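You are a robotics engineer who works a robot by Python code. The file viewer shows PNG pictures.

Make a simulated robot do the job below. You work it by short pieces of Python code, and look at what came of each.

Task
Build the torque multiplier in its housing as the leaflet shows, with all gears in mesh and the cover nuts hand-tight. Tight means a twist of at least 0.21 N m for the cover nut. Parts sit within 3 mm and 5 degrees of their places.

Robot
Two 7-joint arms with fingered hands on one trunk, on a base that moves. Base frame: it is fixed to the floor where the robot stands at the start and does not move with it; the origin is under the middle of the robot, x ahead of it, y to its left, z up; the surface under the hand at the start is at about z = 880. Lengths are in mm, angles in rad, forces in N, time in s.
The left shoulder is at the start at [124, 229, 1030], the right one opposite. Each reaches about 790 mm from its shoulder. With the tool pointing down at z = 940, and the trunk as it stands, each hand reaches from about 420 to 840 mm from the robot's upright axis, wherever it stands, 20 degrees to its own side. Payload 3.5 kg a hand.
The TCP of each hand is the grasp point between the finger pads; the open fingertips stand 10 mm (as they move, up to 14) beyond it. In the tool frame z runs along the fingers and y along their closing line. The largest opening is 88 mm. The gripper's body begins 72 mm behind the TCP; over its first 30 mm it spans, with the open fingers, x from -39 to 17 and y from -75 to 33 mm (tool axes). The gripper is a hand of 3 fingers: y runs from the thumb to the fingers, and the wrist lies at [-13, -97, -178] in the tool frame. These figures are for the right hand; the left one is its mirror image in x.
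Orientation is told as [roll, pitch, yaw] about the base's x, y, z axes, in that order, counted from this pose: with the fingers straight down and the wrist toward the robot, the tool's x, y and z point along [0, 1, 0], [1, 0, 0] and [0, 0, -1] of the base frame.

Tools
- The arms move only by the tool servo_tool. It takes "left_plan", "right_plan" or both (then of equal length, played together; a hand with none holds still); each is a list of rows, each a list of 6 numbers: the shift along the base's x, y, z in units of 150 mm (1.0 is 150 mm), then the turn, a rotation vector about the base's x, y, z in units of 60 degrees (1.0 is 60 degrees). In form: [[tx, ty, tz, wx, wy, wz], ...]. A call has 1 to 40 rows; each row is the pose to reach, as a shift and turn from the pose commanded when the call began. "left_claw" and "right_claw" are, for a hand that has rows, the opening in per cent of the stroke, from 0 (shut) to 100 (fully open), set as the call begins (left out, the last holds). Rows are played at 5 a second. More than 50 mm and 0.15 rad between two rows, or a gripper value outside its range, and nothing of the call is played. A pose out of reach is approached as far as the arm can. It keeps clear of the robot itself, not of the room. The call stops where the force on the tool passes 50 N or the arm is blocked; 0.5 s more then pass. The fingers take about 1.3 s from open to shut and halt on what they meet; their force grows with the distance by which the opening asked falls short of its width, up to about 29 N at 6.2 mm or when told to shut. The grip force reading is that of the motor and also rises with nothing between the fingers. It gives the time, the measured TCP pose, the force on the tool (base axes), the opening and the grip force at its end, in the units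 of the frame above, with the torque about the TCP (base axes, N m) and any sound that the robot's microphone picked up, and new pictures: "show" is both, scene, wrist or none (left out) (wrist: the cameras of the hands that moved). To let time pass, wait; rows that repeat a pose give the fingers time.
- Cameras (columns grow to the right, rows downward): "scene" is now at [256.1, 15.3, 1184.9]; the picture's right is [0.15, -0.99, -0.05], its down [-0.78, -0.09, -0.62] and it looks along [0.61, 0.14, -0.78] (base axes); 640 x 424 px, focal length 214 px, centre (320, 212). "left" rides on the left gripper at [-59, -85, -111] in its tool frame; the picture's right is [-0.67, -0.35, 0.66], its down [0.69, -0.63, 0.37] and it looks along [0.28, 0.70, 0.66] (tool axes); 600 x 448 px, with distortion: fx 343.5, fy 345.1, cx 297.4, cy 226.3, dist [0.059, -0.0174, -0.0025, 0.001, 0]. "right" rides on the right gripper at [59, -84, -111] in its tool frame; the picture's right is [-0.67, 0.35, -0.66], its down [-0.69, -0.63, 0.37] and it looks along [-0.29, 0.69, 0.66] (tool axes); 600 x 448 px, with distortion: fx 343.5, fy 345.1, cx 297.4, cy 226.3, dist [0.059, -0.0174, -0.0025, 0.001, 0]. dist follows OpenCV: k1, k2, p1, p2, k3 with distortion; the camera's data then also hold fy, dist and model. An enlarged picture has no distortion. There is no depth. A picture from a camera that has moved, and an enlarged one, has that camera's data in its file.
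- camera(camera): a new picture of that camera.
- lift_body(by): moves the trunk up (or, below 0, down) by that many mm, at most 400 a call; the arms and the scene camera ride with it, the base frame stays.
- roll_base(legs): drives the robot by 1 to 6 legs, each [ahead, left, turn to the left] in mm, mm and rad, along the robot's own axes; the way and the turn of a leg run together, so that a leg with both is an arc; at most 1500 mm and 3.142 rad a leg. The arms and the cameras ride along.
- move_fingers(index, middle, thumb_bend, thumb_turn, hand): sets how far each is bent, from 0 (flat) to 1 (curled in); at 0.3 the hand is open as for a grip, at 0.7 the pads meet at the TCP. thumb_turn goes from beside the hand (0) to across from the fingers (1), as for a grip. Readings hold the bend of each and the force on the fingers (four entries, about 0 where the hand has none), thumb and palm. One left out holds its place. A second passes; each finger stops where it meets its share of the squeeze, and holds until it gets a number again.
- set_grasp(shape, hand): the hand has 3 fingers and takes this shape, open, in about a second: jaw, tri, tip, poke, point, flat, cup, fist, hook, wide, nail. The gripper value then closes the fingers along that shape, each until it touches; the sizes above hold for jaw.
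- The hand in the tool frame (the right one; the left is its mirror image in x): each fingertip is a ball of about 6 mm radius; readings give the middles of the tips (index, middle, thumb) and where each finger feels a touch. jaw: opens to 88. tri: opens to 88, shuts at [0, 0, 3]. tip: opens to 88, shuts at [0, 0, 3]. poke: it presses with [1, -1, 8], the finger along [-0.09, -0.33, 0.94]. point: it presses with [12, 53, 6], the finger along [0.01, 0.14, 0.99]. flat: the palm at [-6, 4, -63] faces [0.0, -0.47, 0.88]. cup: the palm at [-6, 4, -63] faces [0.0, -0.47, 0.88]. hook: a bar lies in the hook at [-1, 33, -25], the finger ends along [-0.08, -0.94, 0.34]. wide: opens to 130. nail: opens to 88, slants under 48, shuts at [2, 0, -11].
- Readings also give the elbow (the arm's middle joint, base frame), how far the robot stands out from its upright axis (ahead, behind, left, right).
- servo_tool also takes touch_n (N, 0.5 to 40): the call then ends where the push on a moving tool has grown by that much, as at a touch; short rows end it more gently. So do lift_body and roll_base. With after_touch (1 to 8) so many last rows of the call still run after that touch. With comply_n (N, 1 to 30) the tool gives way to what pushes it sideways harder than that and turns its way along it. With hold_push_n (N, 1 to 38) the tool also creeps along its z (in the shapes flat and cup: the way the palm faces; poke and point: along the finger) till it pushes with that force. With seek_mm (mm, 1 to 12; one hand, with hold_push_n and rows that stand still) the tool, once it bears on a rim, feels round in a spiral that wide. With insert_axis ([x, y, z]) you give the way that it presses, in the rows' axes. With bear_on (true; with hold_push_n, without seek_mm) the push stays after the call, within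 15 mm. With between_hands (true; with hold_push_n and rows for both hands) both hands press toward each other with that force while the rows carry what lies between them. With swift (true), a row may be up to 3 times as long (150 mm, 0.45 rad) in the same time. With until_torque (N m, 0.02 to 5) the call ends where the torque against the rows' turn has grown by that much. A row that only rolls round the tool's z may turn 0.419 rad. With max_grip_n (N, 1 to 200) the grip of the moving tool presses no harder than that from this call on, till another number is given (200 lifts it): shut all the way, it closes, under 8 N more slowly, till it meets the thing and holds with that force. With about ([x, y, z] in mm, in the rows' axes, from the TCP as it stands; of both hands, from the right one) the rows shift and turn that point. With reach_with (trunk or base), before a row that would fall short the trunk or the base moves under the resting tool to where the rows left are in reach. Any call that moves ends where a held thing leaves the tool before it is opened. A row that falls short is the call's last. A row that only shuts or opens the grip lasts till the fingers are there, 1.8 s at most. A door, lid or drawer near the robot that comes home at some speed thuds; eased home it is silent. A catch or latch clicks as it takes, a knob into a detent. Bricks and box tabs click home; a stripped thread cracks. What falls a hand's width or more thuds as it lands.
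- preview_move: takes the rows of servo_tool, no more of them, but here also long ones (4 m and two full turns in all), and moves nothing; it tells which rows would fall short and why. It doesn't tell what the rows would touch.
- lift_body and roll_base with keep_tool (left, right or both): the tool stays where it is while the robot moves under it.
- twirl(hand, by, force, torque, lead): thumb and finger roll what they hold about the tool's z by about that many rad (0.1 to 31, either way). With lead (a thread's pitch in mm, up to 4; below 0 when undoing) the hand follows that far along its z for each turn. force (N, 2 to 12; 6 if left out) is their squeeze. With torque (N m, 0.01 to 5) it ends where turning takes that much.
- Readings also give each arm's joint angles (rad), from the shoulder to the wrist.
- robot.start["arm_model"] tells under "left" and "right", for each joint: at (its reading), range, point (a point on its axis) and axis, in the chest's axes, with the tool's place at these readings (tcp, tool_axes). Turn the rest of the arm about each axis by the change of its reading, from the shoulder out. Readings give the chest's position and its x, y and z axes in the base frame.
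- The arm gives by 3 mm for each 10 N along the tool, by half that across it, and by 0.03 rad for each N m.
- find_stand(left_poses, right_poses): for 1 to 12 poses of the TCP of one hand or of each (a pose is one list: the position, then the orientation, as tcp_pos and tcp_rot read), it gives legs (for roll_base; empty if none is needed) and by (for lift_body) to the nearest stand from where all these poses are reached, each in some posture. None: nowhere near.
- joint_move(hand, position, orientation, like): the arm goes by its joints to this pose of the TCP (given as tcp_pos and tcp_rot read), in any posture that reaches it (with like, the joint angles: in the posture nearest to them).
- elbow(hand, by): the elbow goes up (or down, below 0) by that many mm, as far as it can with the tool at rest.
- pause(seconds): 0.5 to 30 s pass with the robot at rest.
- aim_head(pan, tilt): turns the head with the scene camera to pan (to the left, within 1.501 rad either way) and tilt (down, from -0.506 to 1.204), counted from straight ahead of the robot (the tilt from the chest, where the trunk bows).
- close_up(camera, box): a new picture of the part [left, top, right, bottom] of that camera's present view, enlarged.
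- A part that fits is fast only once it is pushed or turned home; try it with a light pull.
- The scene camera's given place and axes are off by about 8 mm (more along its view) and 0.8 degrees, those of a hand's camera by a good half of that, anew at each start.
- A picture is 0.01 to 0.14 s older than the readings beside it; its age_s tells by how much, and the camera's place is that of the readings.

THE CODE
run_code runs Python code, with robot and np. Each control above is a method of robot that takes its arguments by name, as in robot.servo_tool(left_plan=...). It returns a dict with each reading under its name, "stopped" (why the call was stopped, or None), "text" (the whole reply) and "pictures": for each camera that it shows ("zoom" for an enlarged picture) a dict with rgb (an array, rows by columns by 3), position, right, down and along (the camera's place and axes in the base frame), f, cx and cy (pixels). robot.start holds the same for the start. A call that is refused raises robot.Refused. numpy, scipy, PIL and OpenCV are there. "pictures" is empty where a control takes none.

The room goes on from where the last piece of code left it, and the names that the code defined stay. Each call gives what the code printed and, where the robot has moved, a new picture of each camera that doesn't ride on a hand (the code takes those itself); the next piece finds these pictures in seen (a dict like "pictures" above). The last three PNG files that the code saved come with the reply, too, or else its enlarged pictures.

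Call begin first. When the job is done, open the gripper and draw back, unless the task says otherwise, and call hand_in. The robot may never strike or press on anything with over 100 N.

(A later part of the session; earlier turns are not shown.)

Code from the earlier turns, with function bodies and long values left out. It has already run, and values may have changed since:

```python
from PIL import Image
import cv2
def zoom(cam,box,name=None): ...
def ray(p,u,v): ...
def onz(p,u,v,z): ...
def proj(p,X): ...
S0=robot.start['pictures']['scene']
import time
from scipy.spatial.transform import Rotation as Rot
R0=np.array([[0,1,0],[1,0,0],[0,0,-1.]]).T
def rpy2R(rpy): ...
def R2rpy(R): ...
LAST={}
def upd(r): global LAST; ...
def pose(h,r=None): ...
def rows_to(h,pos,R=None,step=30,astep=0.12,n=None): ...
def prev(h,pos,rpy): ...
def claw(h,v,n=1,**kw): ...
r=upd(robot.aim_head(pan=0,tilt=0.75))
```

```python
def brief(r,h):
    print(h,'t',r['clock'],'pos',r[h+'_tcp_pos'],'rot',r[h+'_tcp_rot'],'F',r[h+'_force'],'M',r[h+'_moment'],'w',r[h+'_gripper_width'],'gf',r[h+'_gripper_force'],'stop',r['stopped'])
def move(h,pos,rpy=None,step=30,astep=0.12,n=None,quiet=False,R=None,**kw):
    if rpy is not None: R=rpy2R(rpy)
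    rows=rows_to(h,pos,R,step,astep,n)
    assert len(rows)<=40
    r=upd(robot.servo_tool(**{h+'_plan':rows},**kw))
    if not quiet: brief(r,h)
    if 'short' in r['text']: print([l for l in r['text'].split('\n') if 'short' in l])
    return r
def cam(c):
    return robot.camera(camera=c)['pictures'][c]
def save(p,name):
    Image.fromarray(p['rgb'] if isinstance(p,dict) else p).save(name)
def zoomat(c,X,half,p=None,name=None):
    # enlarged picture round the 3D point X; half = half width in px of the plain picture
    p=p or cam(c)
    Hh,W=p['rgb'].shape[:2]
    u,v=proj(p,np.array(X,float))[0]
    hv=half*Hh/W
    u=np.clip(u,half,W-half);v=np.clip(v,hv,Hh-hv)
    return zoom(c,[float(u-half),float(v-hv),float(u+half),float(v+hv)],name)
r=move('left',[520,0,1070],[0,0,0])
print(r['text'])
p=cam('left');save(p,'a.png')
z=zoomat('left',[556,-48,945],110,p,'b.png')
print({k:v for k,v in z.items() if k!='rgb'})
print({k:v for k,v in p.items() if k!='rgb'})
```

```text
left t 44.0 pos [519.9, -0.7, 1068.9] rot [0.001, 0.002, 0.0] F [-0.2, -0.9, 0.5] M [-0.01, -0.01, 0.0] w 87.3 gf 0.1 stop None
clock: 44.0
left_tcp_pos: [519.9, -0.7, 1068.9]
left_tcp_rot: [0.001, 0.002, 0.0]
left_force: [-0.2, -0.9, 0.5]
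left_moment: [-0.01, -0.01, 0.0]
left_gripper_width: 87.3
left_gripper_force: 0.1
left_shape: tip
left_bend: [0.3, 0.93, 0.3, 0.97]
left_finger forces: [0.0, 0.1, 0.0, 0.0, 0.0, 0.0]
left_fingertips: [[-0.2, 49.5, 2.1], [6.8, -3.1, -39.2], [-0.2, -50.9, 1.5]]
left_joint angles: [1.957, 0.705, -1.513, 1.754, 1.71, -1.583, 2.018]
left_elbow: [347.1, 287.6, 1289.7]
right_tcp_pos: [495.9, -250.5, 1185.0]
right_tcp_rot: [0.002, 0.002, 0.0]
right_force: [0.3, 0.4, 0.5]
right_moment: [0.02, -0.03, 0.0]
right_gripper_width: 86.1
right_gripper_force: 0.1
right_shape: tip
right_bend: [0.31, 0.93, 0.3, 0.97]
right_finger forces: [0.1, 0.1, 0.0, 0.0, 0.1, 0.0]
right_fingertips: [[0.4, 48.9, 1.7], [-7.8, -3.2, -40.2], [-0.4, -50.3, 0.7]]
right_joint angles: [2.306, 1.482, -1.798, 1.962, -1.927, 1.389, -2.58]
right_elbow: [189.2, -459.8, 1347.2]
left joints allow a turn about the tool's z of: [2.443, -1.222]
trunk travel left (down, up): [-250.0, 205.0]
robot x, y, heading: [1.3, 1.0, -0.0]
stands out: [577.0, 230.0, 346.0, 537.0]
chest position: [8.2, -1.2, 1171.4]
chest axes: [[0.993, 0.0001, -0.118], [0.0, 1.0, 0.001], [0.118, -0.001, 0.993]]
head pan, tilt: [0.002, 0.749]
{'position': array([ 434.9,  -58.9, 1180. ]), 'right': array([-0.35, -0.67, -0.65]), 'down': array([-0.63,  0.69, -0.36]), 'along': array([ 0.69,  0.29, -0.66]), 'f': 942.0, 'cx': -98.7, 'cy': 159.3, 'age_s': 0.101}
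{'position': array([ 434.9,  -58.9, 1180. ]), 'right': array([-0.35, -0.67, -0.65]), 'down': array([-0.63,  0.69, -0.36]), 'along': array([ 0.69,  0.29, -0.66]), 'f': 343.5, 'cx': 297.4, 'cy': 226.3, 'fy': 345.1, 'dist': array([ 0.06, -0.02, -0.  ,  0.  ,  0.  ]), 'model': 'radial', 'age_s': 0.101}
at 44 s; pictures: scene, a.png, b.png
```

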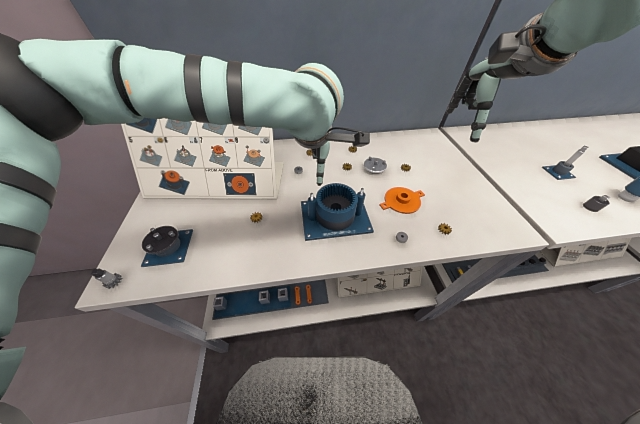

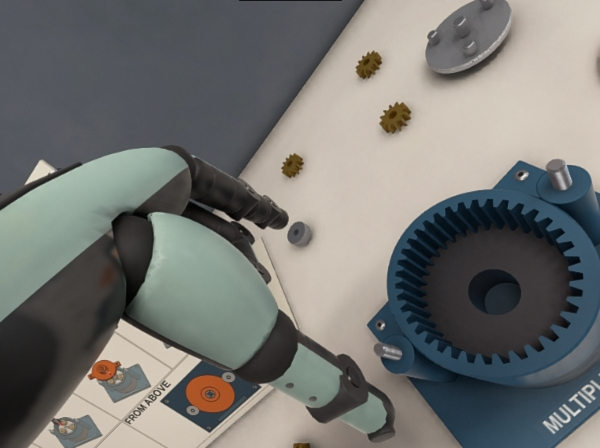

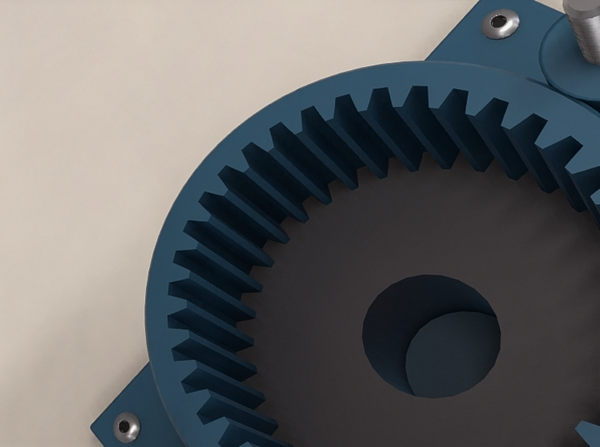

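```python
def tri(obs):
    A=np.zeros((3,3));b=np.zeros(3);rs=[ray(*o) for o in obs]
    for o,d in rs:
        M=np.eye(3)-np.outer(d,d);A+=M;b+=M@o
    X=np.linalg.solve(A,b)
    return X,[round(float(np.linalg.norm(np.cross(X-o,d))),2) for o,d in rs]
L1=p
print('ring',tri([(S0,392,164),(L1,492,286)]))
print('studL',tri([(S0,349.5,154.5),(L1,380,349)]))
print('studR',tri([(S0,440,151),(L1,556,166)]))
print('screw',tri([(S0,336.5,176),(L1,381,325)]))
print('g2',tri([(S0,350,110),(L1,291,165)]))
print('g4',tri([(S0,403,129),(L1,395,116)]))
print('nut',tri([(S0,331,131),(L1,299,234)]))
print(repr(L1['right'].tolist()),L1['dist'].tolist())
```

```text
ring (array([509.37, -46.08, 979.58]), [7.65, 7.65])
studL (array([514.98,  19.41, 988.28]), [3.76, 3.76])
studR (array([ 530.87, -108.83,  991.99]), [5.74, 5.74])
screw (array([568.69,  43.13, 895.75]), [4.0, 4.0])
g2 (array([847.29,  34.59, 885.97]), [5.21, 5.21])
g4 (array([747.72, -99.3 , 894.49]), [6.5, 6.5])
nut (array([726.75,  72.78, 893.84]), [5.12, 5.12])
[-0.3505, -0.6696, -0.6549] [0.059, -0.0174, -0.0025, 0.001, 0.0]
at 44 s; pictures: none, as the robot has not moved
```

```python
def camtool(h,p,r=None):
    t,R=pose(h,r)
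    return R.T@(p['position']-t), R.T@np.stack([p['right'],p['down'],p['along']],1)
CT={}
CT['left']=camtool('left',cam('left'));CT['right']=camtool('right',cam('right'))
print(CT)
def look_pos(h,X,rpy,uv,dist):
    R=rpy2R(rpy);o,Rc=CT[h]
    d=Rc@np.array([(uv[0]-297.4)/343.5,(uv[1]-226.3)/345.1,1]);d/=np.linalg.norm(d)
    return np.array(X,float)-dist*(R@d)-R@o
C0=np.array([512,-45,965.])
views=[([0,0,0],(460,230),270),([0,0,-0.7],(460,230),270),([0,0,-1.4],(460,230),270),([0,0.35,-1.0],(450,200),250),([0.2,0.4,-0.3],(450,220),250),([0,0.3,0.5],(450,220),270),([0,0,0.5],(470,280),270),([-0.3,0,0],(470,300),270),([0,-0.25,-0.4],(470,300),280)]
for rpy,uv,d in views:
    pos=look_pos('left',C0,rpy,uv,d);print(rpy,pos,prev('left',pos,rpy).split('\n')[0])
```

```text
{'left': (array([ -58.09,  -85.22, -110.99]), array([[-0.67,  0.69,  0.28],
       [-0.35, -0.63,  0.69],
       [ 0.65,  0.37,  0.66]])), 'right': (array([  59.83,  -85.33, -113.01]), array([[-0.67, -0.68, -0.29],
       [ 0.35, -0.63,  0.69],
       [-0.66,  0.37,  0.66]]))}
[0, 0, 0] [ 469.94   19.19 1092.05] every row is in reach
[0, 0, -0.7] [ 521.18   31.19 1092.05] every row is in reach
[0, 0, -1.4] [ 568.1     7.36 1092.05] every row is in reach
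[0, 0.35, -1.0] [ 567.24    3.92 1075.32] every row is in reach
[0.2, 0.4, -0.3] [ 531.79   -7.44 1087.27] every row is in reach
[0, 0.3, 0.5] [ 470.57    5.68 1096.8 ] every row is in reach
[0, 0, 0.5] [ 477.11  -12.78 1104.31] every row is in reach
[-0.3, 0, 0] [ 506.31   31.14 1090.36] every row is in reach
[0, -0.25, -0.4] [ 482.94    5.14 1109.69] every row is in reach
at 44 s; pictures: scene
```

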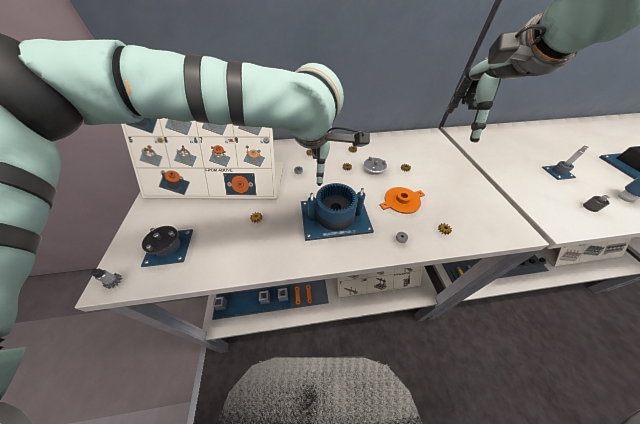

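```python
VL=[]
def shot(h,X,half):
    p=cam(h); z=zoomat(h,X,half,p)
    z['hand']=h; z['tcp']=pose(h); z['full']=p
    return z
for rpy,uv,d in views:
    pos=look_pos('left',C0,rpy,uv,d)
    move('left',pos,rpy)
    upd(robot.pause(seconds=0.5))
    VL.append(shot('left',C0,140))
    print(camtool('left',VL[-1])[0])
def montage(ims,cols,name,scale=1):
    ims=[i['rgb'] if isinstance(i,dict) else i for i in ims]
    H=max(i.shape[0] for i in ims);W=max(i.shape[1] for i in ims)
    rows=-(-len(ims)//cols)
    M=np.zeros((H*rows,W*cols,3),np.uint8)
    for k,i in enumerate(ims): M[k//cols*H:k//cols*H+i.shape[0],k%cols*W:k%cols*W+i.shape[1]]=i
    if scale!=1: M=cv2.resize(M,None,fx=scale,fy=scale,interpolation=cv2.INTER_AREA if scale<1 else cv2.INTER_CUBIC)
    Image.fromarray(M).save(name)
montage(VL,3,'a.png')
```

```text
left t 44.9 pos [468.4, 18.4, 1095.9] rot [0.0, -0.006, 0.001] F [0.1, 0.3, -0.3] M [-0.01, 0.0, -0.01] w 87.3 gf 0.0 stop None
[ -57.33  -83.44 -109.91]
left t 47.0 pos [523.7, 33.1, 1089.3] rot [0.001, -0.005, -0.705] F [0.1, -0.5, 0.1] M [0.0, 0.03, -0.02] w 87.3 gf 0.0 stop None
[ -59.42  -85.65 -110.48]
left t 49.0 pos [567.2, 7.9, 1091.3] rot [-0.004, -0.001, -1.403] F [-0.4, 0.5, 0.7] M [0.02, 0.0, 0.02] w 87.3 gf 0.1 stop None
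[ -58.49  -83.73 -111.67]
left t 51.1 pos [567.6, 3.3, 1075.8] rot [-0.001, 0.351, -1.004] F [-0.4, 0.1, -0.3] M [-0.03, 0.03, 0.01] w 87.3 gf 0.1 stop None
[ -58.6   -85.18 -111.61]
left t 53.1 pos [532.5, -7.8, 1087.7] rot [0.198, 0.401, -0.299] F [0.3, 0.7, 0.7] M [0.02, 0.01, 0.05] w 87.3 gf 0.1 stop None
[ -59.44  -85.18 -110.94]
left t 55.7 pos [469.1, 6.1, 1097.0] rot [0.003, 0.295, 0.505] F [-0.7, 0.6, 0.3] M [-0.01, 0.01, 0.02] w 87.3 gf 0.1 stop None
[ -58.07  -85.25 -112.86]
left t 57.1 pos [478.8, -12.2, 1104.1] rot [0.0, 0.005, 0.502] F [-0.1, 0.0, 0.0] M [-0.01, 0.02, 0.0] w 87.3 gf 0.0 stop None
[ -60.11  -85.57 -110.47]
left t 59.7 pos [504.7, 31.3, 1089.9] rot [-0.302, 0.003, -0.001] F [-0.2, 0.1, 0.7] M [0.01, -0.02, 0.04] w 87.3 gf 0.1 stop None
[ -58.06  -85.74 -110.04]
left t 61.7 pos [480.7, 5.0, 1108.3] rot [0.01, -0.254, -0.406] F [1.0, 0.2, -1.1] M [0.0, 0.02, 0.01] w 87.3 gf 0.0 stop None
[ -59.36  -84.44 -111.56]
at 62 s; pictures: scene, a.png
```

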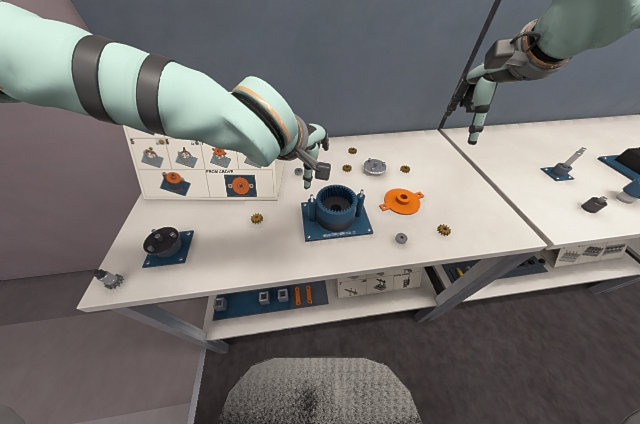

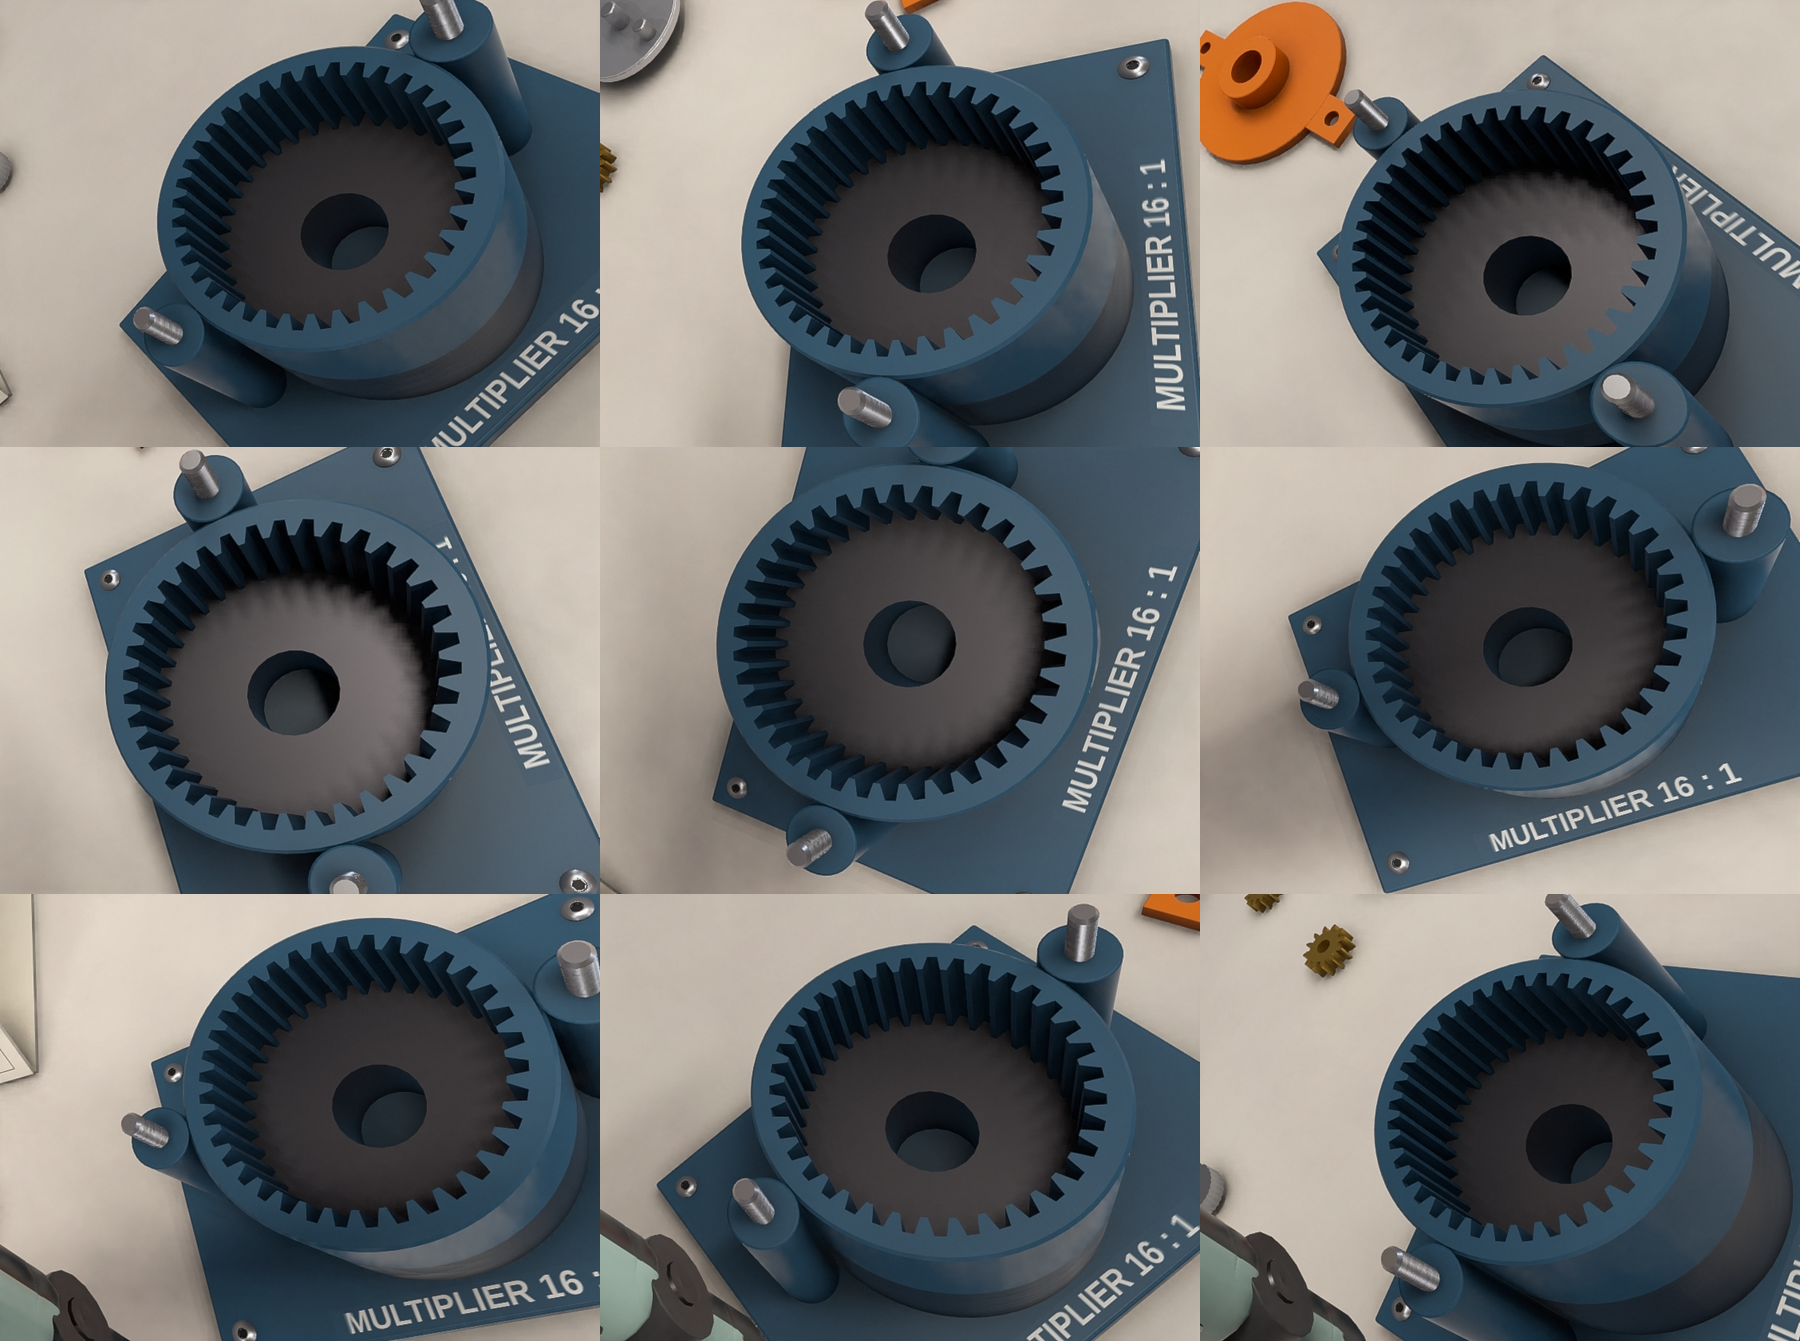

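```python
pts={'bore':{0:(345,231),1:(332,253),2:(327,275),3:(294,245),4:(310,196),5:(328,199),6:(379,211),7:(332,237),8:(369,250)},
'sl':{0:(144,318),1:(251,400),2:(416,387),3:(346,444),4:(199,406),5:(108,245),6:(131,229),7:(146,295),8:(192,363)},
'sr':{1:(277,11),2:(155,99),3:(194,14),5:(547,49),6:(577,61),7:(483,21),8:(357,6)},
'scr':{3:(110,131),4:(137,341),5:(112,178),6:(174,179),7:(86,292),8:(201,414)},
'scr2':{0:(397,38),2:(339,80)},'scr3':{1:(532,66),3:(387,7),6:(577,15)},'scr4':{3:(579,437),5:(198,416),6:(244,439)}}
X0={}
for k,o in pts.items():
    X0[k],e=tri([(VL[i],*uv) for i,uv in o.items()]);print(k,X0[k],e)
from scipy.optimize import least_squares
def corr(p,c):
    # camera with mount correction c (3 shifts in camera axes, 3 turns)
    Rc=np.stack([p['right'],p['down'],p['along']],1)
    U,_,Vt=np.linalg.svd(Rc);Rc=U@Vt
    q=dict(p);q['position']=p['position']+Rc@c[:3]
    Rn=Rc@Rot.from_rotvec(c[3:6]).as_matrix()
    q['right'],q['down'],q['along']=Rn.T
    return q
ks=list(pts)
def res(x):
    out=[]
    for j,k in enumerate(ks):
        for i,uv in pts[k].items():
            out+=list(proj(corr(VL[i],x[:6]),x[6+3*j:9+3*j])[0]-uv)
    return np.array(out)
s=least_squares(res,np.r_[np.zeros(6),np.concatenate([X0[k] for k in ks])],x_scale='jac')
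print(s.x[:3],np.degrees(s.x[3:6]),s.x[6:].reshape(-1,3),np.sqrt(np.mean(s.fun**2)),VL[0]['f'])
print(s.fun.reshape(-1,2))
```

```text
bore [524.17 -49.75 920.39] [2.15, 1.88, 3.01, 4.11, 1.49, 4.6, 3.4, 1.02, 0.73]
sl [515.16  17.83 983.83] [1.77, 1.29, 2.31, 3.89, 1.36, 2.86, 3.19, 1.22, 0.75]
sr [ 533.9  -116.96  982.97] [1.62, 2.71, 3.53, 4.86, 2.64, 0.99, 0.78]
scr [ 509.78   -8.66 1045.31] [55.28, 11.77, 9.67, 19.54, 36.59, 50.53]
scr2 [ 491.07  -70.59 1021.62] [21.87, 21.87]
scr3 [ 485.74  -91.48 1019.  ] [39.43, 10.85, 48.78]
scr4 [453.24  27.12 887.2 ] [5.35, 2.8, 2.77]
[ -8.59 189.96 100.86] [ 37.46  12.11 -19.86] [[ 520.58  -48.7   935.04]
 [ 532.97   23.43  932.51]
 [ 532.77 -117.58  985.75]
 [ 567.29   -1.5   927.26]
 [ 496.07  -59.28 1000.05]
 [ 475.61  -82.38  994.98]
 [ 460.76   13.66  912.73]] 39.901755455585636 741.5
[[-10.4   20.97]
 [-11.16  -1.79]
 [-13.84 -10.87]
 [  0.45 -22.6 ]
 [  2.67 -10.45]
 [-12.49  42.3 ]
 [ -6.67   7.14]
 [ 10.88 -13.42]
 [ -3.92   2.78]
 [  3.59  21.76]
 [  9.42 -11.02]
 [ 47.86   6.14]
 [-36.32 -59.14]
 [-22.19 -73.41]
 [  4.61   7.78]
 [  7.01  23.07]
 [-35.69 -27.94]
 [ 23.81  50.4 ]
 [ -0.66  49.45]
 [ -1.81   7.58]
 [ 35.72  -2.79]
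 [-10.78  17.6 ]
 [ 13.09 -69.98]
 [ -0.39   1.66]
 [ -7.26  20.34]
 [ 63.69 211.41]
 [ -8.97 -88.53]
 [ 50.16  26.74]
 [ 20.62  19.14]
 [ 31.4  -74.63]
 [-36.24 -60.43]
 [  0.25  27.17]
 [-12.56 -28.09]
 [-80.35 -40.67]
 [ 46.93  -7.57]
 [ 10.37  48.34]
 [-23.31 -45.09]
 [-23.25  15.11]
 [-17.73  23.2 ]]
at 62 s; pictures: none, as the robot has not moved
```

```python
ks=['bore','sl','sr']
s=least_squares(res,np.r_[np.zeros(6),np.concatenate([X0[k] for k in ks])],x_scale='jac')
print(s.x[:3],np.degrees(s.x[3:6]),s.x[6:].reshape(-1,3),np.sqrt(np.mean(s.fun**2)),VL[0]['f'])
print(s.fun.reshape(-1,2).T)
cL=s.x[:6].copy()
def circ(c,r,n=72,R=None,a0=0,a1=2*np.pi):
    a=np.linspace(a0,a1,n,endpoint=False)
    P=np.stack([r*np.cos(a),r*np.sin(a),0*a],1)
    if R is not None: P=P@R.T
    return P+np.array(c,float)
def draw(p,curves,scale=1,col=(255,0,0),closed=True,img=None):
    im=(p['rgb'] if img is None else img).copy()
    if scale!=1 and img is None: im=cv2.resize(im,None,fx=scale,fy=scale,interpolation=cv2.INTER_CUBIC)
    im=np.ascontiguousarray(im)
    for c in curves:
        uv=(proj(p,c)+0.5)*scale-0.5
        cv2.polylines(im,[np.round(uv*16).astype(np.int32)],closed,col,1,cv2.LINE_AA,4)
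    return im
q=corr(VL[4],cL)
# ring top from two views
for z in [955,960,965,970]:
    print(z,[onz(corr(VL[i],cL),u,v,z)[:2] for i,u,v in [(0,160,220),(4,118,200),(8,175,240)]],[np.linalg.norm(onz(corr(VL[i],cL),u,v,z)[:2]-s.x[6:8]) for i,u,v in [(0,158,220),(4,117,200),(8,175,240),(8,500,190),(0,505,200)]])
```

```text
[-0.51 -0.68  7.58] [-0.38 -0.15  0.56] [[ 525.48  -45.78  924.84]
 [ 516.82   18.74  987.7 ]
 [ 534.91 -111.13  985.01]] 1.9997197569011145 741.5
[[ 2.69 -1.03  3.87 -2.49 -2.04  0.35 -2.76  0.7   0.17  2.15 -1.    5.47 -1.67 -2.23  2.14 -2.96  1.85 -1.38 -1.79  1.58 -4.59  2.86 -2.14  1.34  0.29]
 [-0.48  0.45  0.52 -1.64 -0.84  1.81  0.69 -1.41 -0.58 -1.6  -0.08  1.54 -3.45  1.32 -1.71  0.45 -0.43 -0.17  0.52  1.32 -0.09  4.06  1.13 -1.64 -0.31]]
955 [array([564.19,  -0.06]), array([578.42, -21.83]), array([576.33, -11.21])] [np.float64(60.79081156117461), np.float64(58.49491406238034), np.float64(61.48689795225684), np.float64(51.24325130488688), np.float64(51.90416172178451)]
960 [array([560.67,  -0.81]), array([576.33, -22.81]), array([571.82, -11.14])] [np.float64(57.95877158777836), np.float64(56.18011246550524), np.float64(57.857415916236874), np.float64(52.63419519869373), np.float64(52.802684371455896)]
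965 [array([557.14,  -1.56]), array([574.24, -23.79]), array([567.32, -11.07])] [np.float64(55.21888221295488), np.float64(53.86533136447653), np.float64(54.3590996563775), np.float64(54.14358266693654), np.float64(53.7719877227539)]
970 [array([553.62,  -2.31]), array([572.15, -24.77]), array([562.81, -11.01])] [np.float64(52.585549506665856), np.float64(51.55057352027606), np.float64(51.01893801946401), np.float64(55.761796273859346), np.float64(54.808316563404574)]
at 62 s; pictures: none, as the robot has not moved
```

```python
from scipy.ndimage import map_coordinates, gaussian_filter
def poly_samples(V,m,closed=True,frac=(0.25,0.75)):
    # m samples on every side of polygon V (k x 3): points, tangents
    W=np.roll(V,-1,0)
    if not closed: V=V[:-1];W=W[:-1]
    t=np.linspace(frac[0],frac[1],m) if m>1 else np.array([0.5])
    P=(V[:,None]*(1-t)[None,:,None]+W[:,None]*t[None,:,None]).reshape(-1,3)
    T=np.repeat(W-V,len(t),0);T/=np.linalg.norm(T,axis=1)[:,None]
    return P,T
def circ_s(c,r,n=72,R=None,a0=0,a1=2*np.pi):
    a=np.linspace(a0,a1,n,endpoint=False)
    P=np.stack([r*np.cos(a),r*np.sin(a),0*a],1);T=np.stack([-np.sin(a),np.cos(a),0*a],1)
    if R is not None: P=P@R.T;T=T@R.T
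    return P+np.array(c,float),T
def toothpoly(c,ph,N,prof,R=None):
    # prof: list of (radius, half width) from root to tip; a tooth's middle at angle ph
    V=[]
    half=[(r,-np.arcsin(w/r)) for r,w in prof]+[(r,np.arcsin(w/r)) for r,w in prof[::-1]]
    h=np.array(half)
    a=(ph+2*np.pi*np.arange(N)[:,None]/N+h[None,:,1]).ravel();r=np.tile(h[:,0],N)
    V=np.stack([r*np.cos(a),r*np.sin(a),0*a],1)
    if R is not None: V=V@R.T
    return V+np.array(c,float)
def smooth(p,sig=0.8):
    if 'sm' not in p:
        im=np.sqrt(p['rgb'].astype(np.float32)+8)*16
        p['sm']=gaussian_filter(im,(sig,sig,0))
    return p['sm']
def find_edges(p,P,T,rng,pol=0,minstr=3,img=None):
    # edge search along image normals. returns found uv, normals, strength
    uv=proj(p,P);uv2=proj(p,P+T*0.05)
    t=uv2-uv;t/=np.linalg.norm(t,axis=1)[:,None]+1e-9;n=np.stack([t[:,1],-t[:,0]],1)
    s=np.arange(-rng-1,rng+1.01,0.5)
    im=smooth(p) if img is None else img
    acc=0
    for o in (-0.8,0,0.8):
        Q=uv[:,None]+n[:,None]*s[None,:,None]+t[:,None]*o
        acc=acc+np.stack([map_coordinates(im[...,k],[Q[...,1],Q[...,0]],order=1,mode='nearest') for k in range(im.shape[2])],-1)/3
    g=(acc[:,2:]-acc[:,:-2]);s=s[1:-1]
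    G=np.linalg.norm(g,axis=2)/np.sqrt(im.shape[2]) if pol==0 else pol*g.mean(2)
    Gw=G*np.exp(-0.5*(s/(rng*1.0))**2)[None]
    loc=(G[:,1:-1]>=G[:,:-2])&(G[:,1:-1]>=G[:,2:])
    k=np.argmax(np.where(loc,Gw[:,1:-1],-1e9),1)+1;i=np.arange(len(P))
    a,b,c=G[i,k-1],G[i,k],G[i,k+1]
    d=np.clip(0.5*(a-c)/(a-2*b+c-1e-9),-1,1)*0.5
    H,W=im.shape[:2]
    ok=(b>minstr)&loc.any(1)&(uv[:,0]>3)&(uv[:,0]<W-4)&(uv[:,1]>3)&(uv[:,1]<H-4)
    return uv+n*(s[k]+d)[:,None],n,ok
def edgefit(x0,viewfun,rngs,prior=None,fs=0.6,verbose=True,minstr=3):
    # viewfun(x) -> list of (picture with pose, P, T, polarity)
    x=np.array(x0,float)
    for rng in rngs:
        E=[]
        for it in viewfun(x):
            p,P,T,pol=it[:4]
            e,n,ok=find_edges(p,P,T,rng,pol,minstr,img=it[5] if len(it)>5 else None)
            if len(it)>4 and it[4] is not None: ok&=it[4]
            E.append((e,n,ok))
        def f(x):
            o=[((proj(it[0],it[1])-e)*n).sum(1)[ok] for it,(e,n,ok) in zip(viewfun(x),E)]
            o=np.concatenate(o)
            sc=max(fs,rng/5)
            o=np.sign(o)*np.sqrt(np.log1p((o/sc)**2))
            return o if prior is None else np.r_[o,prior(x)]
        s=least_squares(f,x,x_scale='jac',max_nfev=15)
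        x=s.x
    rr=[((proj(it[0],it[1])-e)*n).sum(1)[ok] for it,(e,n,ok) in zip(viewfun(x),E)]
    allr=np.concatenate(rr)
    if verbose: print('n',len(allr),'median px %.2f'%np.median(abs(allr)),'inl %.2f'%np.mean(abs(allr)<1))
    return x,s
for v in VL: smooth(v)
q=corr(VL[4],cL)
# phase of the ring by brightness on the pitch circle
a=np.linspace(0,2*np.pi,1440,endpoint=False)
for i in [3,4,5]:
    q=corr(VL[i],cL)
    uv=proj(q,circ([525.5,-45.8,965],45,1440))
    b=map_coordinates(q['rgb'][...,2].astype(float),[uv[:,1],uv[:,0]],order=1)
    F=np.fft.fft(b-b.mean());k=np.argmax(abs(F[10:100]))+10
    print(k,np.degrees(-np.angle(F[k])/k))
ph=-np.angle(F[36])/36
save(draw(q,[toothpoly([525.5,-45.8,965],ph,36,[(48,3),(42.8,1)]),circ([525.5,-45.8,965],54),circ([525.5,-45.8,925],15)],2),'a.png')
```

```text
36 2.5970977447630776
36 2.7169727795971865
36 2.7794448440508397
at 62 s; pictures: a.png
```

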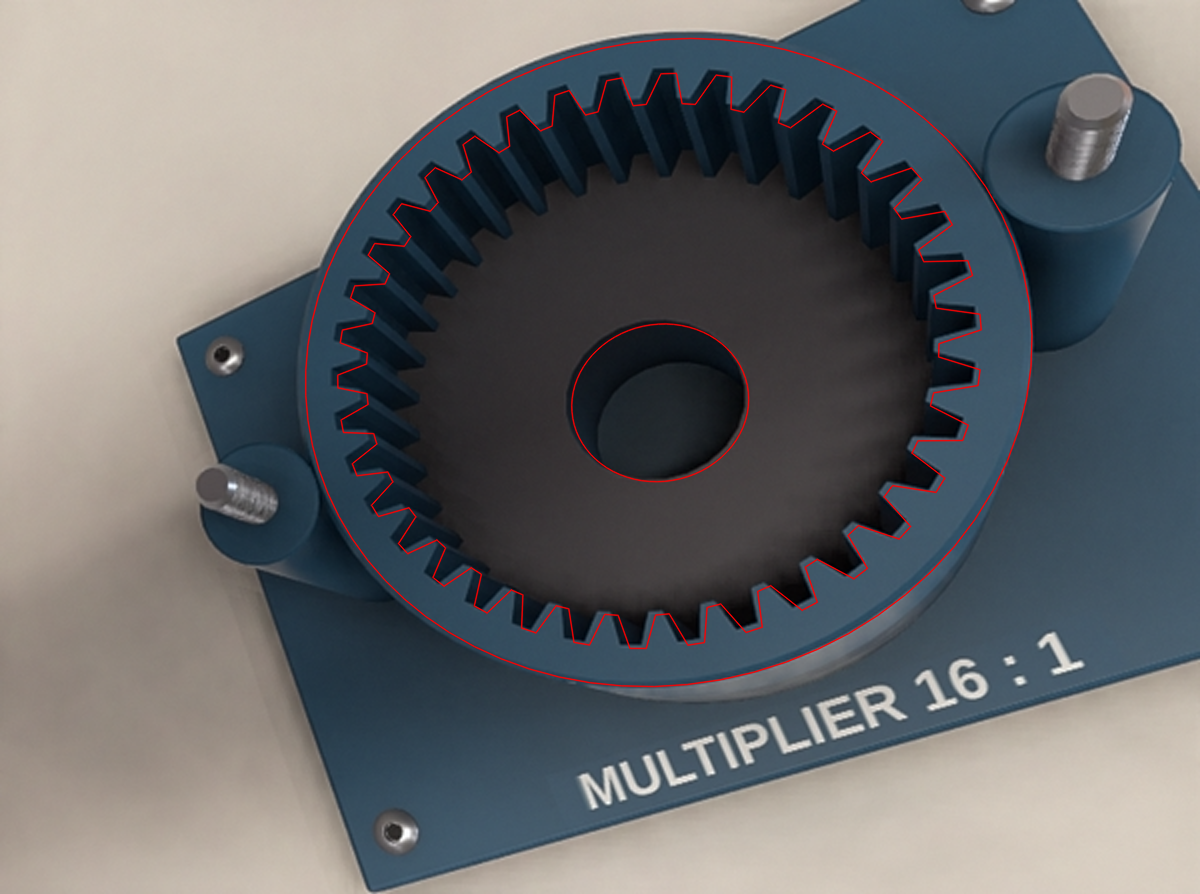

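```python
def housing_curves(h):
    cx,cy,zt,ph,rr,wr,rt,wt,Ro,zf,rb=h[:11]
    V=toothpoly([cx,cy,zt],ph,36,[(rr,wr),(rt,wt)])
    P1,T1=poly_samples(V,2,frac=(0.35,0.65))
    P3,T3=circ_s([cx,cy,zf],rb,60)
    return (P1,T1),(P3,T3)
def vf(x):
    out=[]
    (P1,T1),(P3,T3)=housing_curves(x[6:17])
    for i,v in enumerate(VL):
        q=corr(corr(v,x[:6]),x[17+6*i:23+6*i])
        out.append((q,P1,T1,0));out.append((q,P3,T3,0))
    return out
def pr(x):
    d=x[17:].reshape(-1,6)
    return np.r_[x[:3]/4,x[3:6]/0.008,(d[:,:3]/0.7).ravel(),(d[:,3:]/0.002).ravel(),x[14]-54]
x0=np.r_[cL,525.5,-45.8,965,ph,48,3,42.8,1,54,925,15,np.zeros(54)]
t=time.time()
x,s=edgefit(x0,vf,[5,4,3,2,2],pr)
print(time.time()-t)
print(x[:3],np.degrees(x[3:6]));print(x[6:17],np.degrees(x[9]));d=x[17:].reshape(-1,6);print(np.c_[d[:,:3],np.degrees(d[:,3:])])
xH=x.copy()
ims=[]
for i in [0,4,5,8]:
    q=corr(corr(VL[i],x[:6]),x[17+6*i:23+6*i]);cx,cy,zt,ph,rr,wr,rt,wt,Ro,zf,rb=x[6:17]
    ims.append(draw(q,[toothpoly([cx,cy,zt],ph,36,[(rr,wr),(rt,wt)]),circ([cx,cy,zt],55),circ([cx,cy,zf],rb)],1.5))
montage(ims,2,'a.png')
```

```text
n 3130 median px 0.06 inl 1.00
10.00514554977417
[-0.86  1.1   4.14] [-0.15 -0.31  0.08]
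[525.67 -45.91 965.67   0.05  48.52   2.68  43.34   1.05  54.   925.31  15.25] 3.02203535857505
[[ 0.46 -0.04 -1.01 -0.01  0.04  0.  ]
 [-0.3   0.3   0.06 -0.03 -0.01 -0.05]
 [ 0.47  0.35 -0.67  0.02  0.05  0.02]
 [-0.29 -0.52  0.35  0.   -0.03  0.02]
 [-0.45  0.04  0.17  0.07  0.03 -0.  ]
 [ 1.34  0.26  0.75 -0.11 -0.05  0.03]
 [-0.89  0.5   0.2   0.03 -0.04 -0.07]
 [ 0.09 -0.65 -0.07  0.   -0.04 -0.01]
 [-0.45 -0.21  0.34  0.01  0.03  0.06]]
at 62 s; pictures: a.png
```

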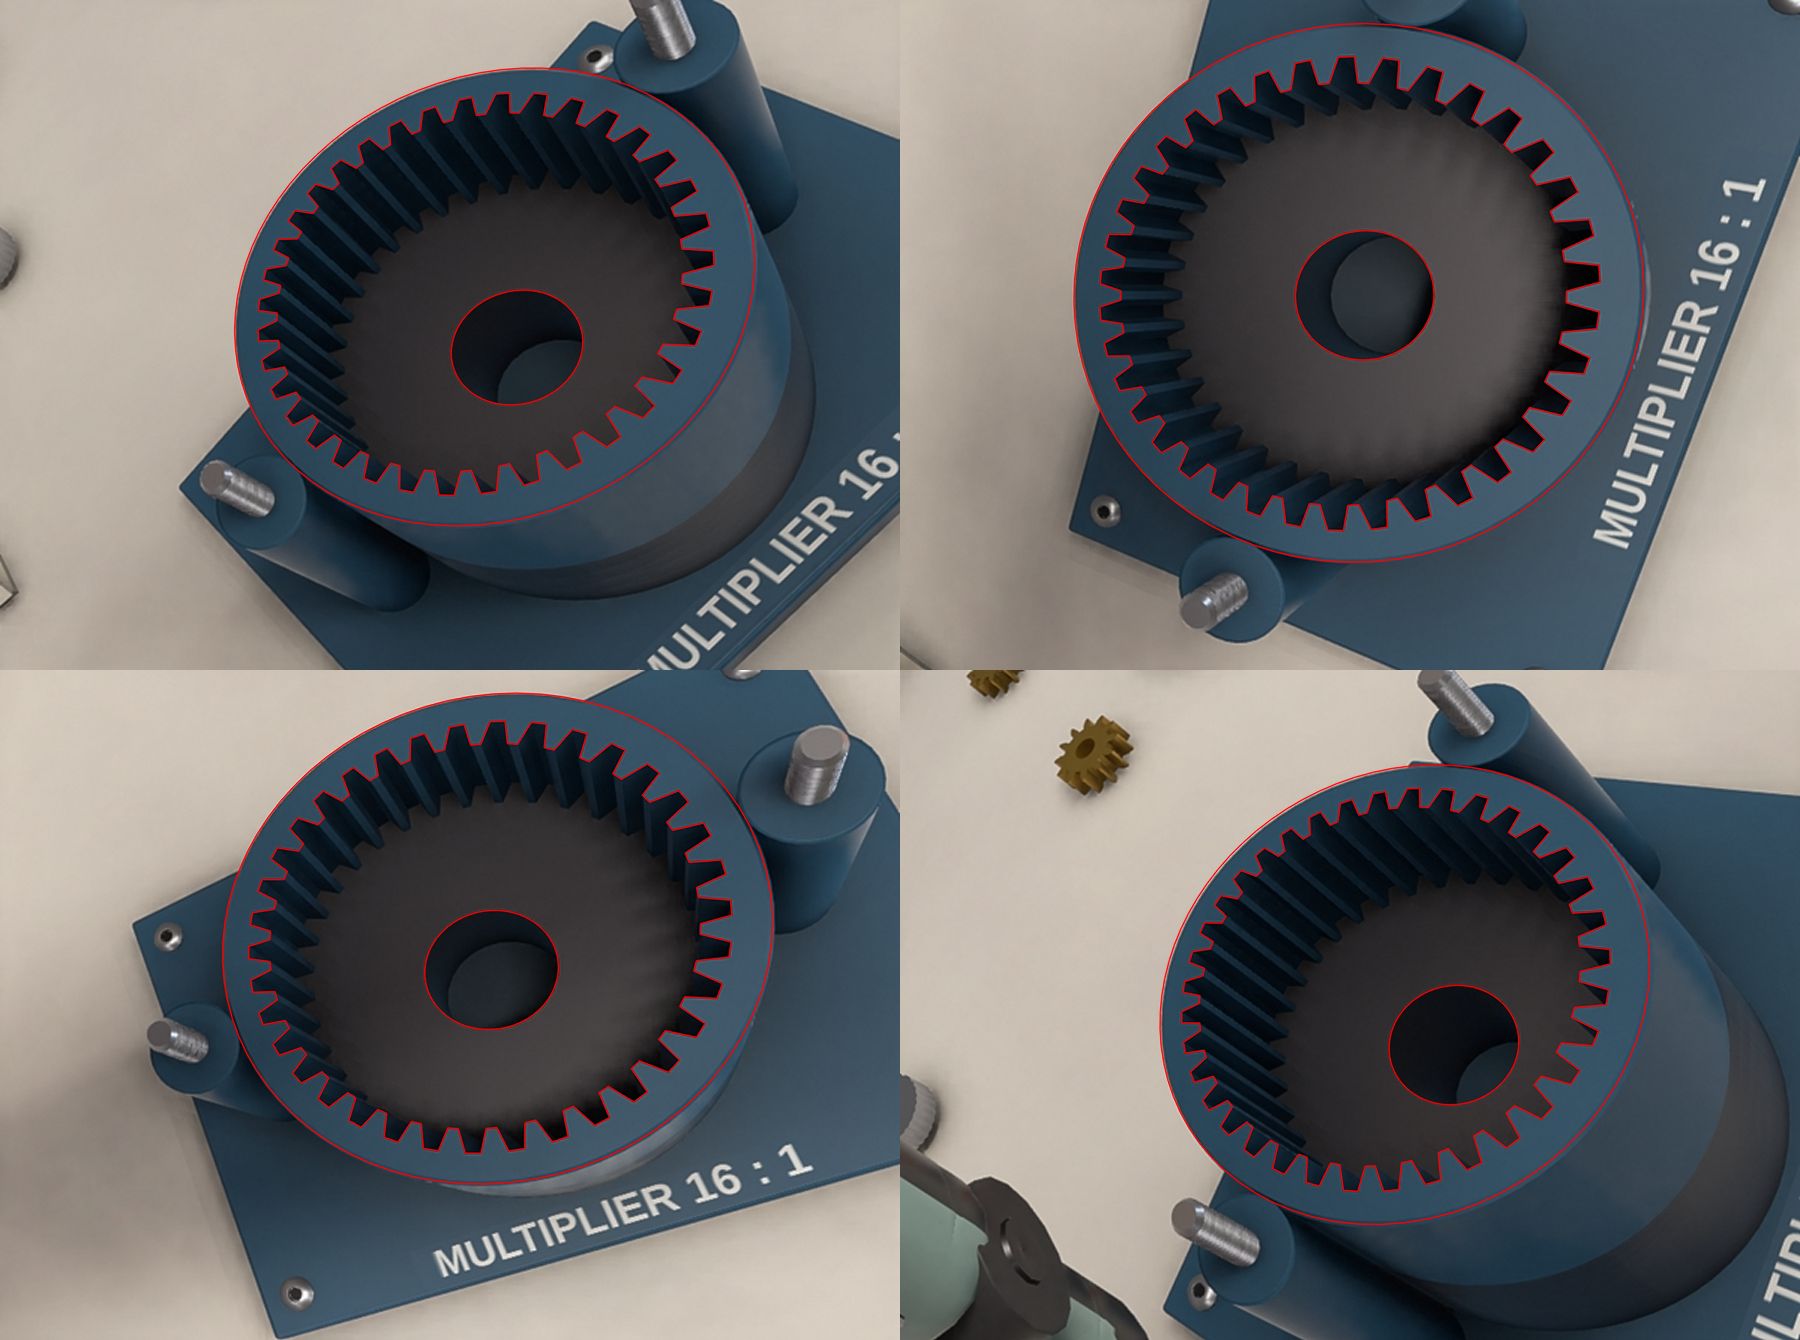

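```python
def pr(x):
    d=x[17:].reshape(-1,6)
    return np.r_[x[:3]/4,x[3:6]/0.008,(d[:,:3]/0.7).ravel(),(d[:,3:]/0.001).ravel(),x[14]-54,(x[10]-48.125)/0.01]
x,s=edgefit(xH,vf,[2,2],pr)
print(x[:3],np.degrees(x[3:6]));print(x[6:17],np.degrees(x[9]));d=x[17:].reshape(-1,6);print(np.c_[d[:,:3],np.degrees(d[:,3:])])
xH=x.copy(); MC={'left':x[:6].copy(),'right':np.zeros(6),'scene':np.zeros(6)}
HS=x[6:17].copy()
G1=np.array([520,183,892.])
for rpy,uv,d in [([0,0,0],(470,280),230),([0,0.3,0],(470,280),230),([0,0,0.7],(470,280),230)]:
    pos=look_pos('left',G1,rpy,uv,d);print(rpy,pos,prev('left',pos,rpy).split('\n')[0])
K2=np.array([425,395,925.])
for rpy,uv,d in [([0,0,0.5],(470,280),230),([0,0.3,0.5],(470,280),230),([0,0,1.2],(440,200),230),([0,-0.4,0.5],(440,200),230)]:
    pos=look_pos('left',K2,rpy,uv,d);print(rpy,pos,prev('left',pos,rpy).split('\n')[0])
print(tri([(H4,261,180),(S0,297,-30)]),onz(H4,256,325,880), [onz(H4,261,180,z) for z in (1100,1130,1160)])
```

```text
n 3130 median px 0.07 inl 1.00
[-0.36  1.05  5.65] [-0.15 -0.31  0.08]
[525.62 -45.83 966.3    0.05  48.13   2.66  42.99   1.05  54.   926.28  15.12] 3.0257118369680605
[[ 0.51 -0.16 -0.91 -0.    0.03  0.  ]
 [-0.33  0.2   0.08 -0.02 -0.01 -0.05]
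 [ 0.55  0.28 -0.68  0.02  0.03  0.02]
 [-0.35 -0.58  0.15  0.01 -0.01  0.01]
 [-0.5   0.03  0.    0.04  0.02  0.  ]
 [ 1.29  0.33  0.8  -0.07 -0.03  0.01]
 [-0.91  0.49  0.26  0.02 -0.03 -0.05]
 [ 0.17 -0.56 -0.07  0.   -0.02 -0.01]
 [-0.43  0.01  0.54  0.01  0.03  0.05]]
[0, 0, 0] [519.7  229.94 994.23] every row is in reach
[0, 0.3, 0] [549.93 229.94 989.75] every row is in reach
[0, 0, 0.7] [489.53 218.71 994.23] every row is in reach
[0, 0, 0.5] [ 402.24  436.05 1027.23] every row is in reach
[0, 0.3, 0.5] [ 428.76  450.54 1022.75] every row is in reach
[0, 0, 1.2] [ 346.93  381.13 1005.9 ] left hand would fall short: row 8, 9 (row 8: joint 3, 4 at its end (1 is at the shoulder); short by 14.0 mm and 0.052 rad; another posture of the arm reaches the last pose; with reach_with the robot looks for a place from which the rows are in reach)
[0, -0.4, 0.5] [331.56 421.14 983.46] left hand would fall short: row 4, 5, 6, 7, 8, 9, 10 (row 4: joint 3, 4 at its end (1 is at the shoulder); short by 29.0 mm and 0.052 rad; the last pose is in reach with the trunk moved by 50.0 mm; with reach_with the robot looks for a place from which the rows are in reach)
(array([ 694.05,  115.88, 1160.32]), [0.69, 0.69]) [613.34 129.88 880.  ] [array([1011.26,  203.53, 1100.  ]), array([ 852.97,  159.45, 1130.  ]), array([ 694.68,  115.38, 1160.  ])]
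at 62 s; pictures: scene
```

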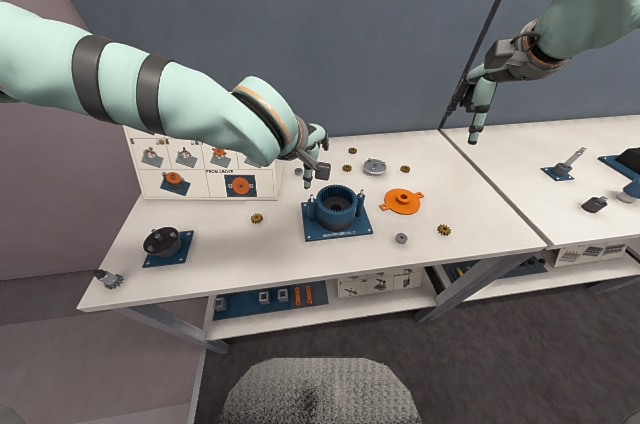

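```python
claw('left',50)
VG=[]
move('left',[500,200,1080],[0,0,0])
for rpy,uv,d in [([0,0,0],(470,280),230),([0,0.3,0],(450,240),225),([0,0,0.7],(470,280),230)]:
    pos=look_pos('left',G1,rpy,uv,d);move('left',pos,rpy);upd(robot.pause(seconds=0.5))
    VG.append(shot('left',G1,55))
VK=[]
move('left',[440,330,1060],[0,0,0.5])
for rpy,uv,d in [([0,0,0.5],(470,280),240),([0,0.3,0.5],(450,240),240),([0,0,0.9],(440,220),260),([-0.3,0,0.2],(440,220),260)]:
    pos=look_pos('left',K2,rpy,uv,d);print(prev('left',pos,rpy).split('\n')[0]);move('left',pos,rpy);upd(robot.pause(seconds=0.5))
    VK.append(shot('left',K2,120))
montage(VG,3,'a.png');montage(VK,2,'b.png')
```

```text
left t 65.9 pos [501.9, 198.7, 1082.4] rot [-0.005, -0.003, 0.002] F [0.5, 0.1, 0.1] M [-0.01, 0.03, -0.02] w 42.4 gf 0.0 stop None
left t 67.1 pos [519.1, 229.2, 993.1] rot [0.003, 0.004, 0.004] F [0.2, 0.6, -0.4] M [-0.01, -0.01, 0.0] w 42.4 gf 0.0 stop None
left t 68.5 pos [527.9, 239.2, 983.5] rot [-0.009, 0.298, 0.0] F [0.7, 0.0, -0.2] M [0.0, 0.0, 0.01] w 42.4 gf 0.1 stop None
left t 71.6 pos [488.4, 217.9, 991.9] rot [0.006, 0.001, 0.694] F [-0.7, -0.5, 0.5] M [0.08, -0.01, 0.01] w 42.4 gf 0.0 stop None
left t 74.2 pos [440.2, 331.9, 1061.2] rot [0.003, 0.007, 0.503] F [0.5, 0.2, -0.3] M [-0.02, -0.02, -0.01] w 42.4 gf 0.1 stop None
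every row is in reach
left t 76.0 pos [397.0, 433.6, 1037.2] rot [-0.001, 0.001, 0.504] F [0.3, -0.2, 0.4] M [0.0, 0.01, 0.0] w 42.4 gf 0.1 stop None
every row is in reach
left t 77.5 pos [402.5, 445.1, 1028.2] rot [-0.005, 0.296, 0.495] F [-0.1, 0.7, 0.2] M [-0.01, 0.03, -0.01] w 42.4 gf 0.1 stop None
every row is in reach
left t 79.6 pos [348.3, 391.5, 1037.5] rot [0.0, -0.001, 0.897] F [0.4, 0.9, 0.8] M [-0.02, 0.03, -0.03] w 42.4 gf 0.0 stop None
every row is in reach
left t 82.1 pos [359.4, 473.2, 1013.3] rot [-0.305, 0.002, 0.198] F [0.0, 0.3, -0.2] M [-0.01, 0.01, 0.01] w 42.4 gf 0.0 stop None
at 83 s; pictures: scene, a.png, b.png
```

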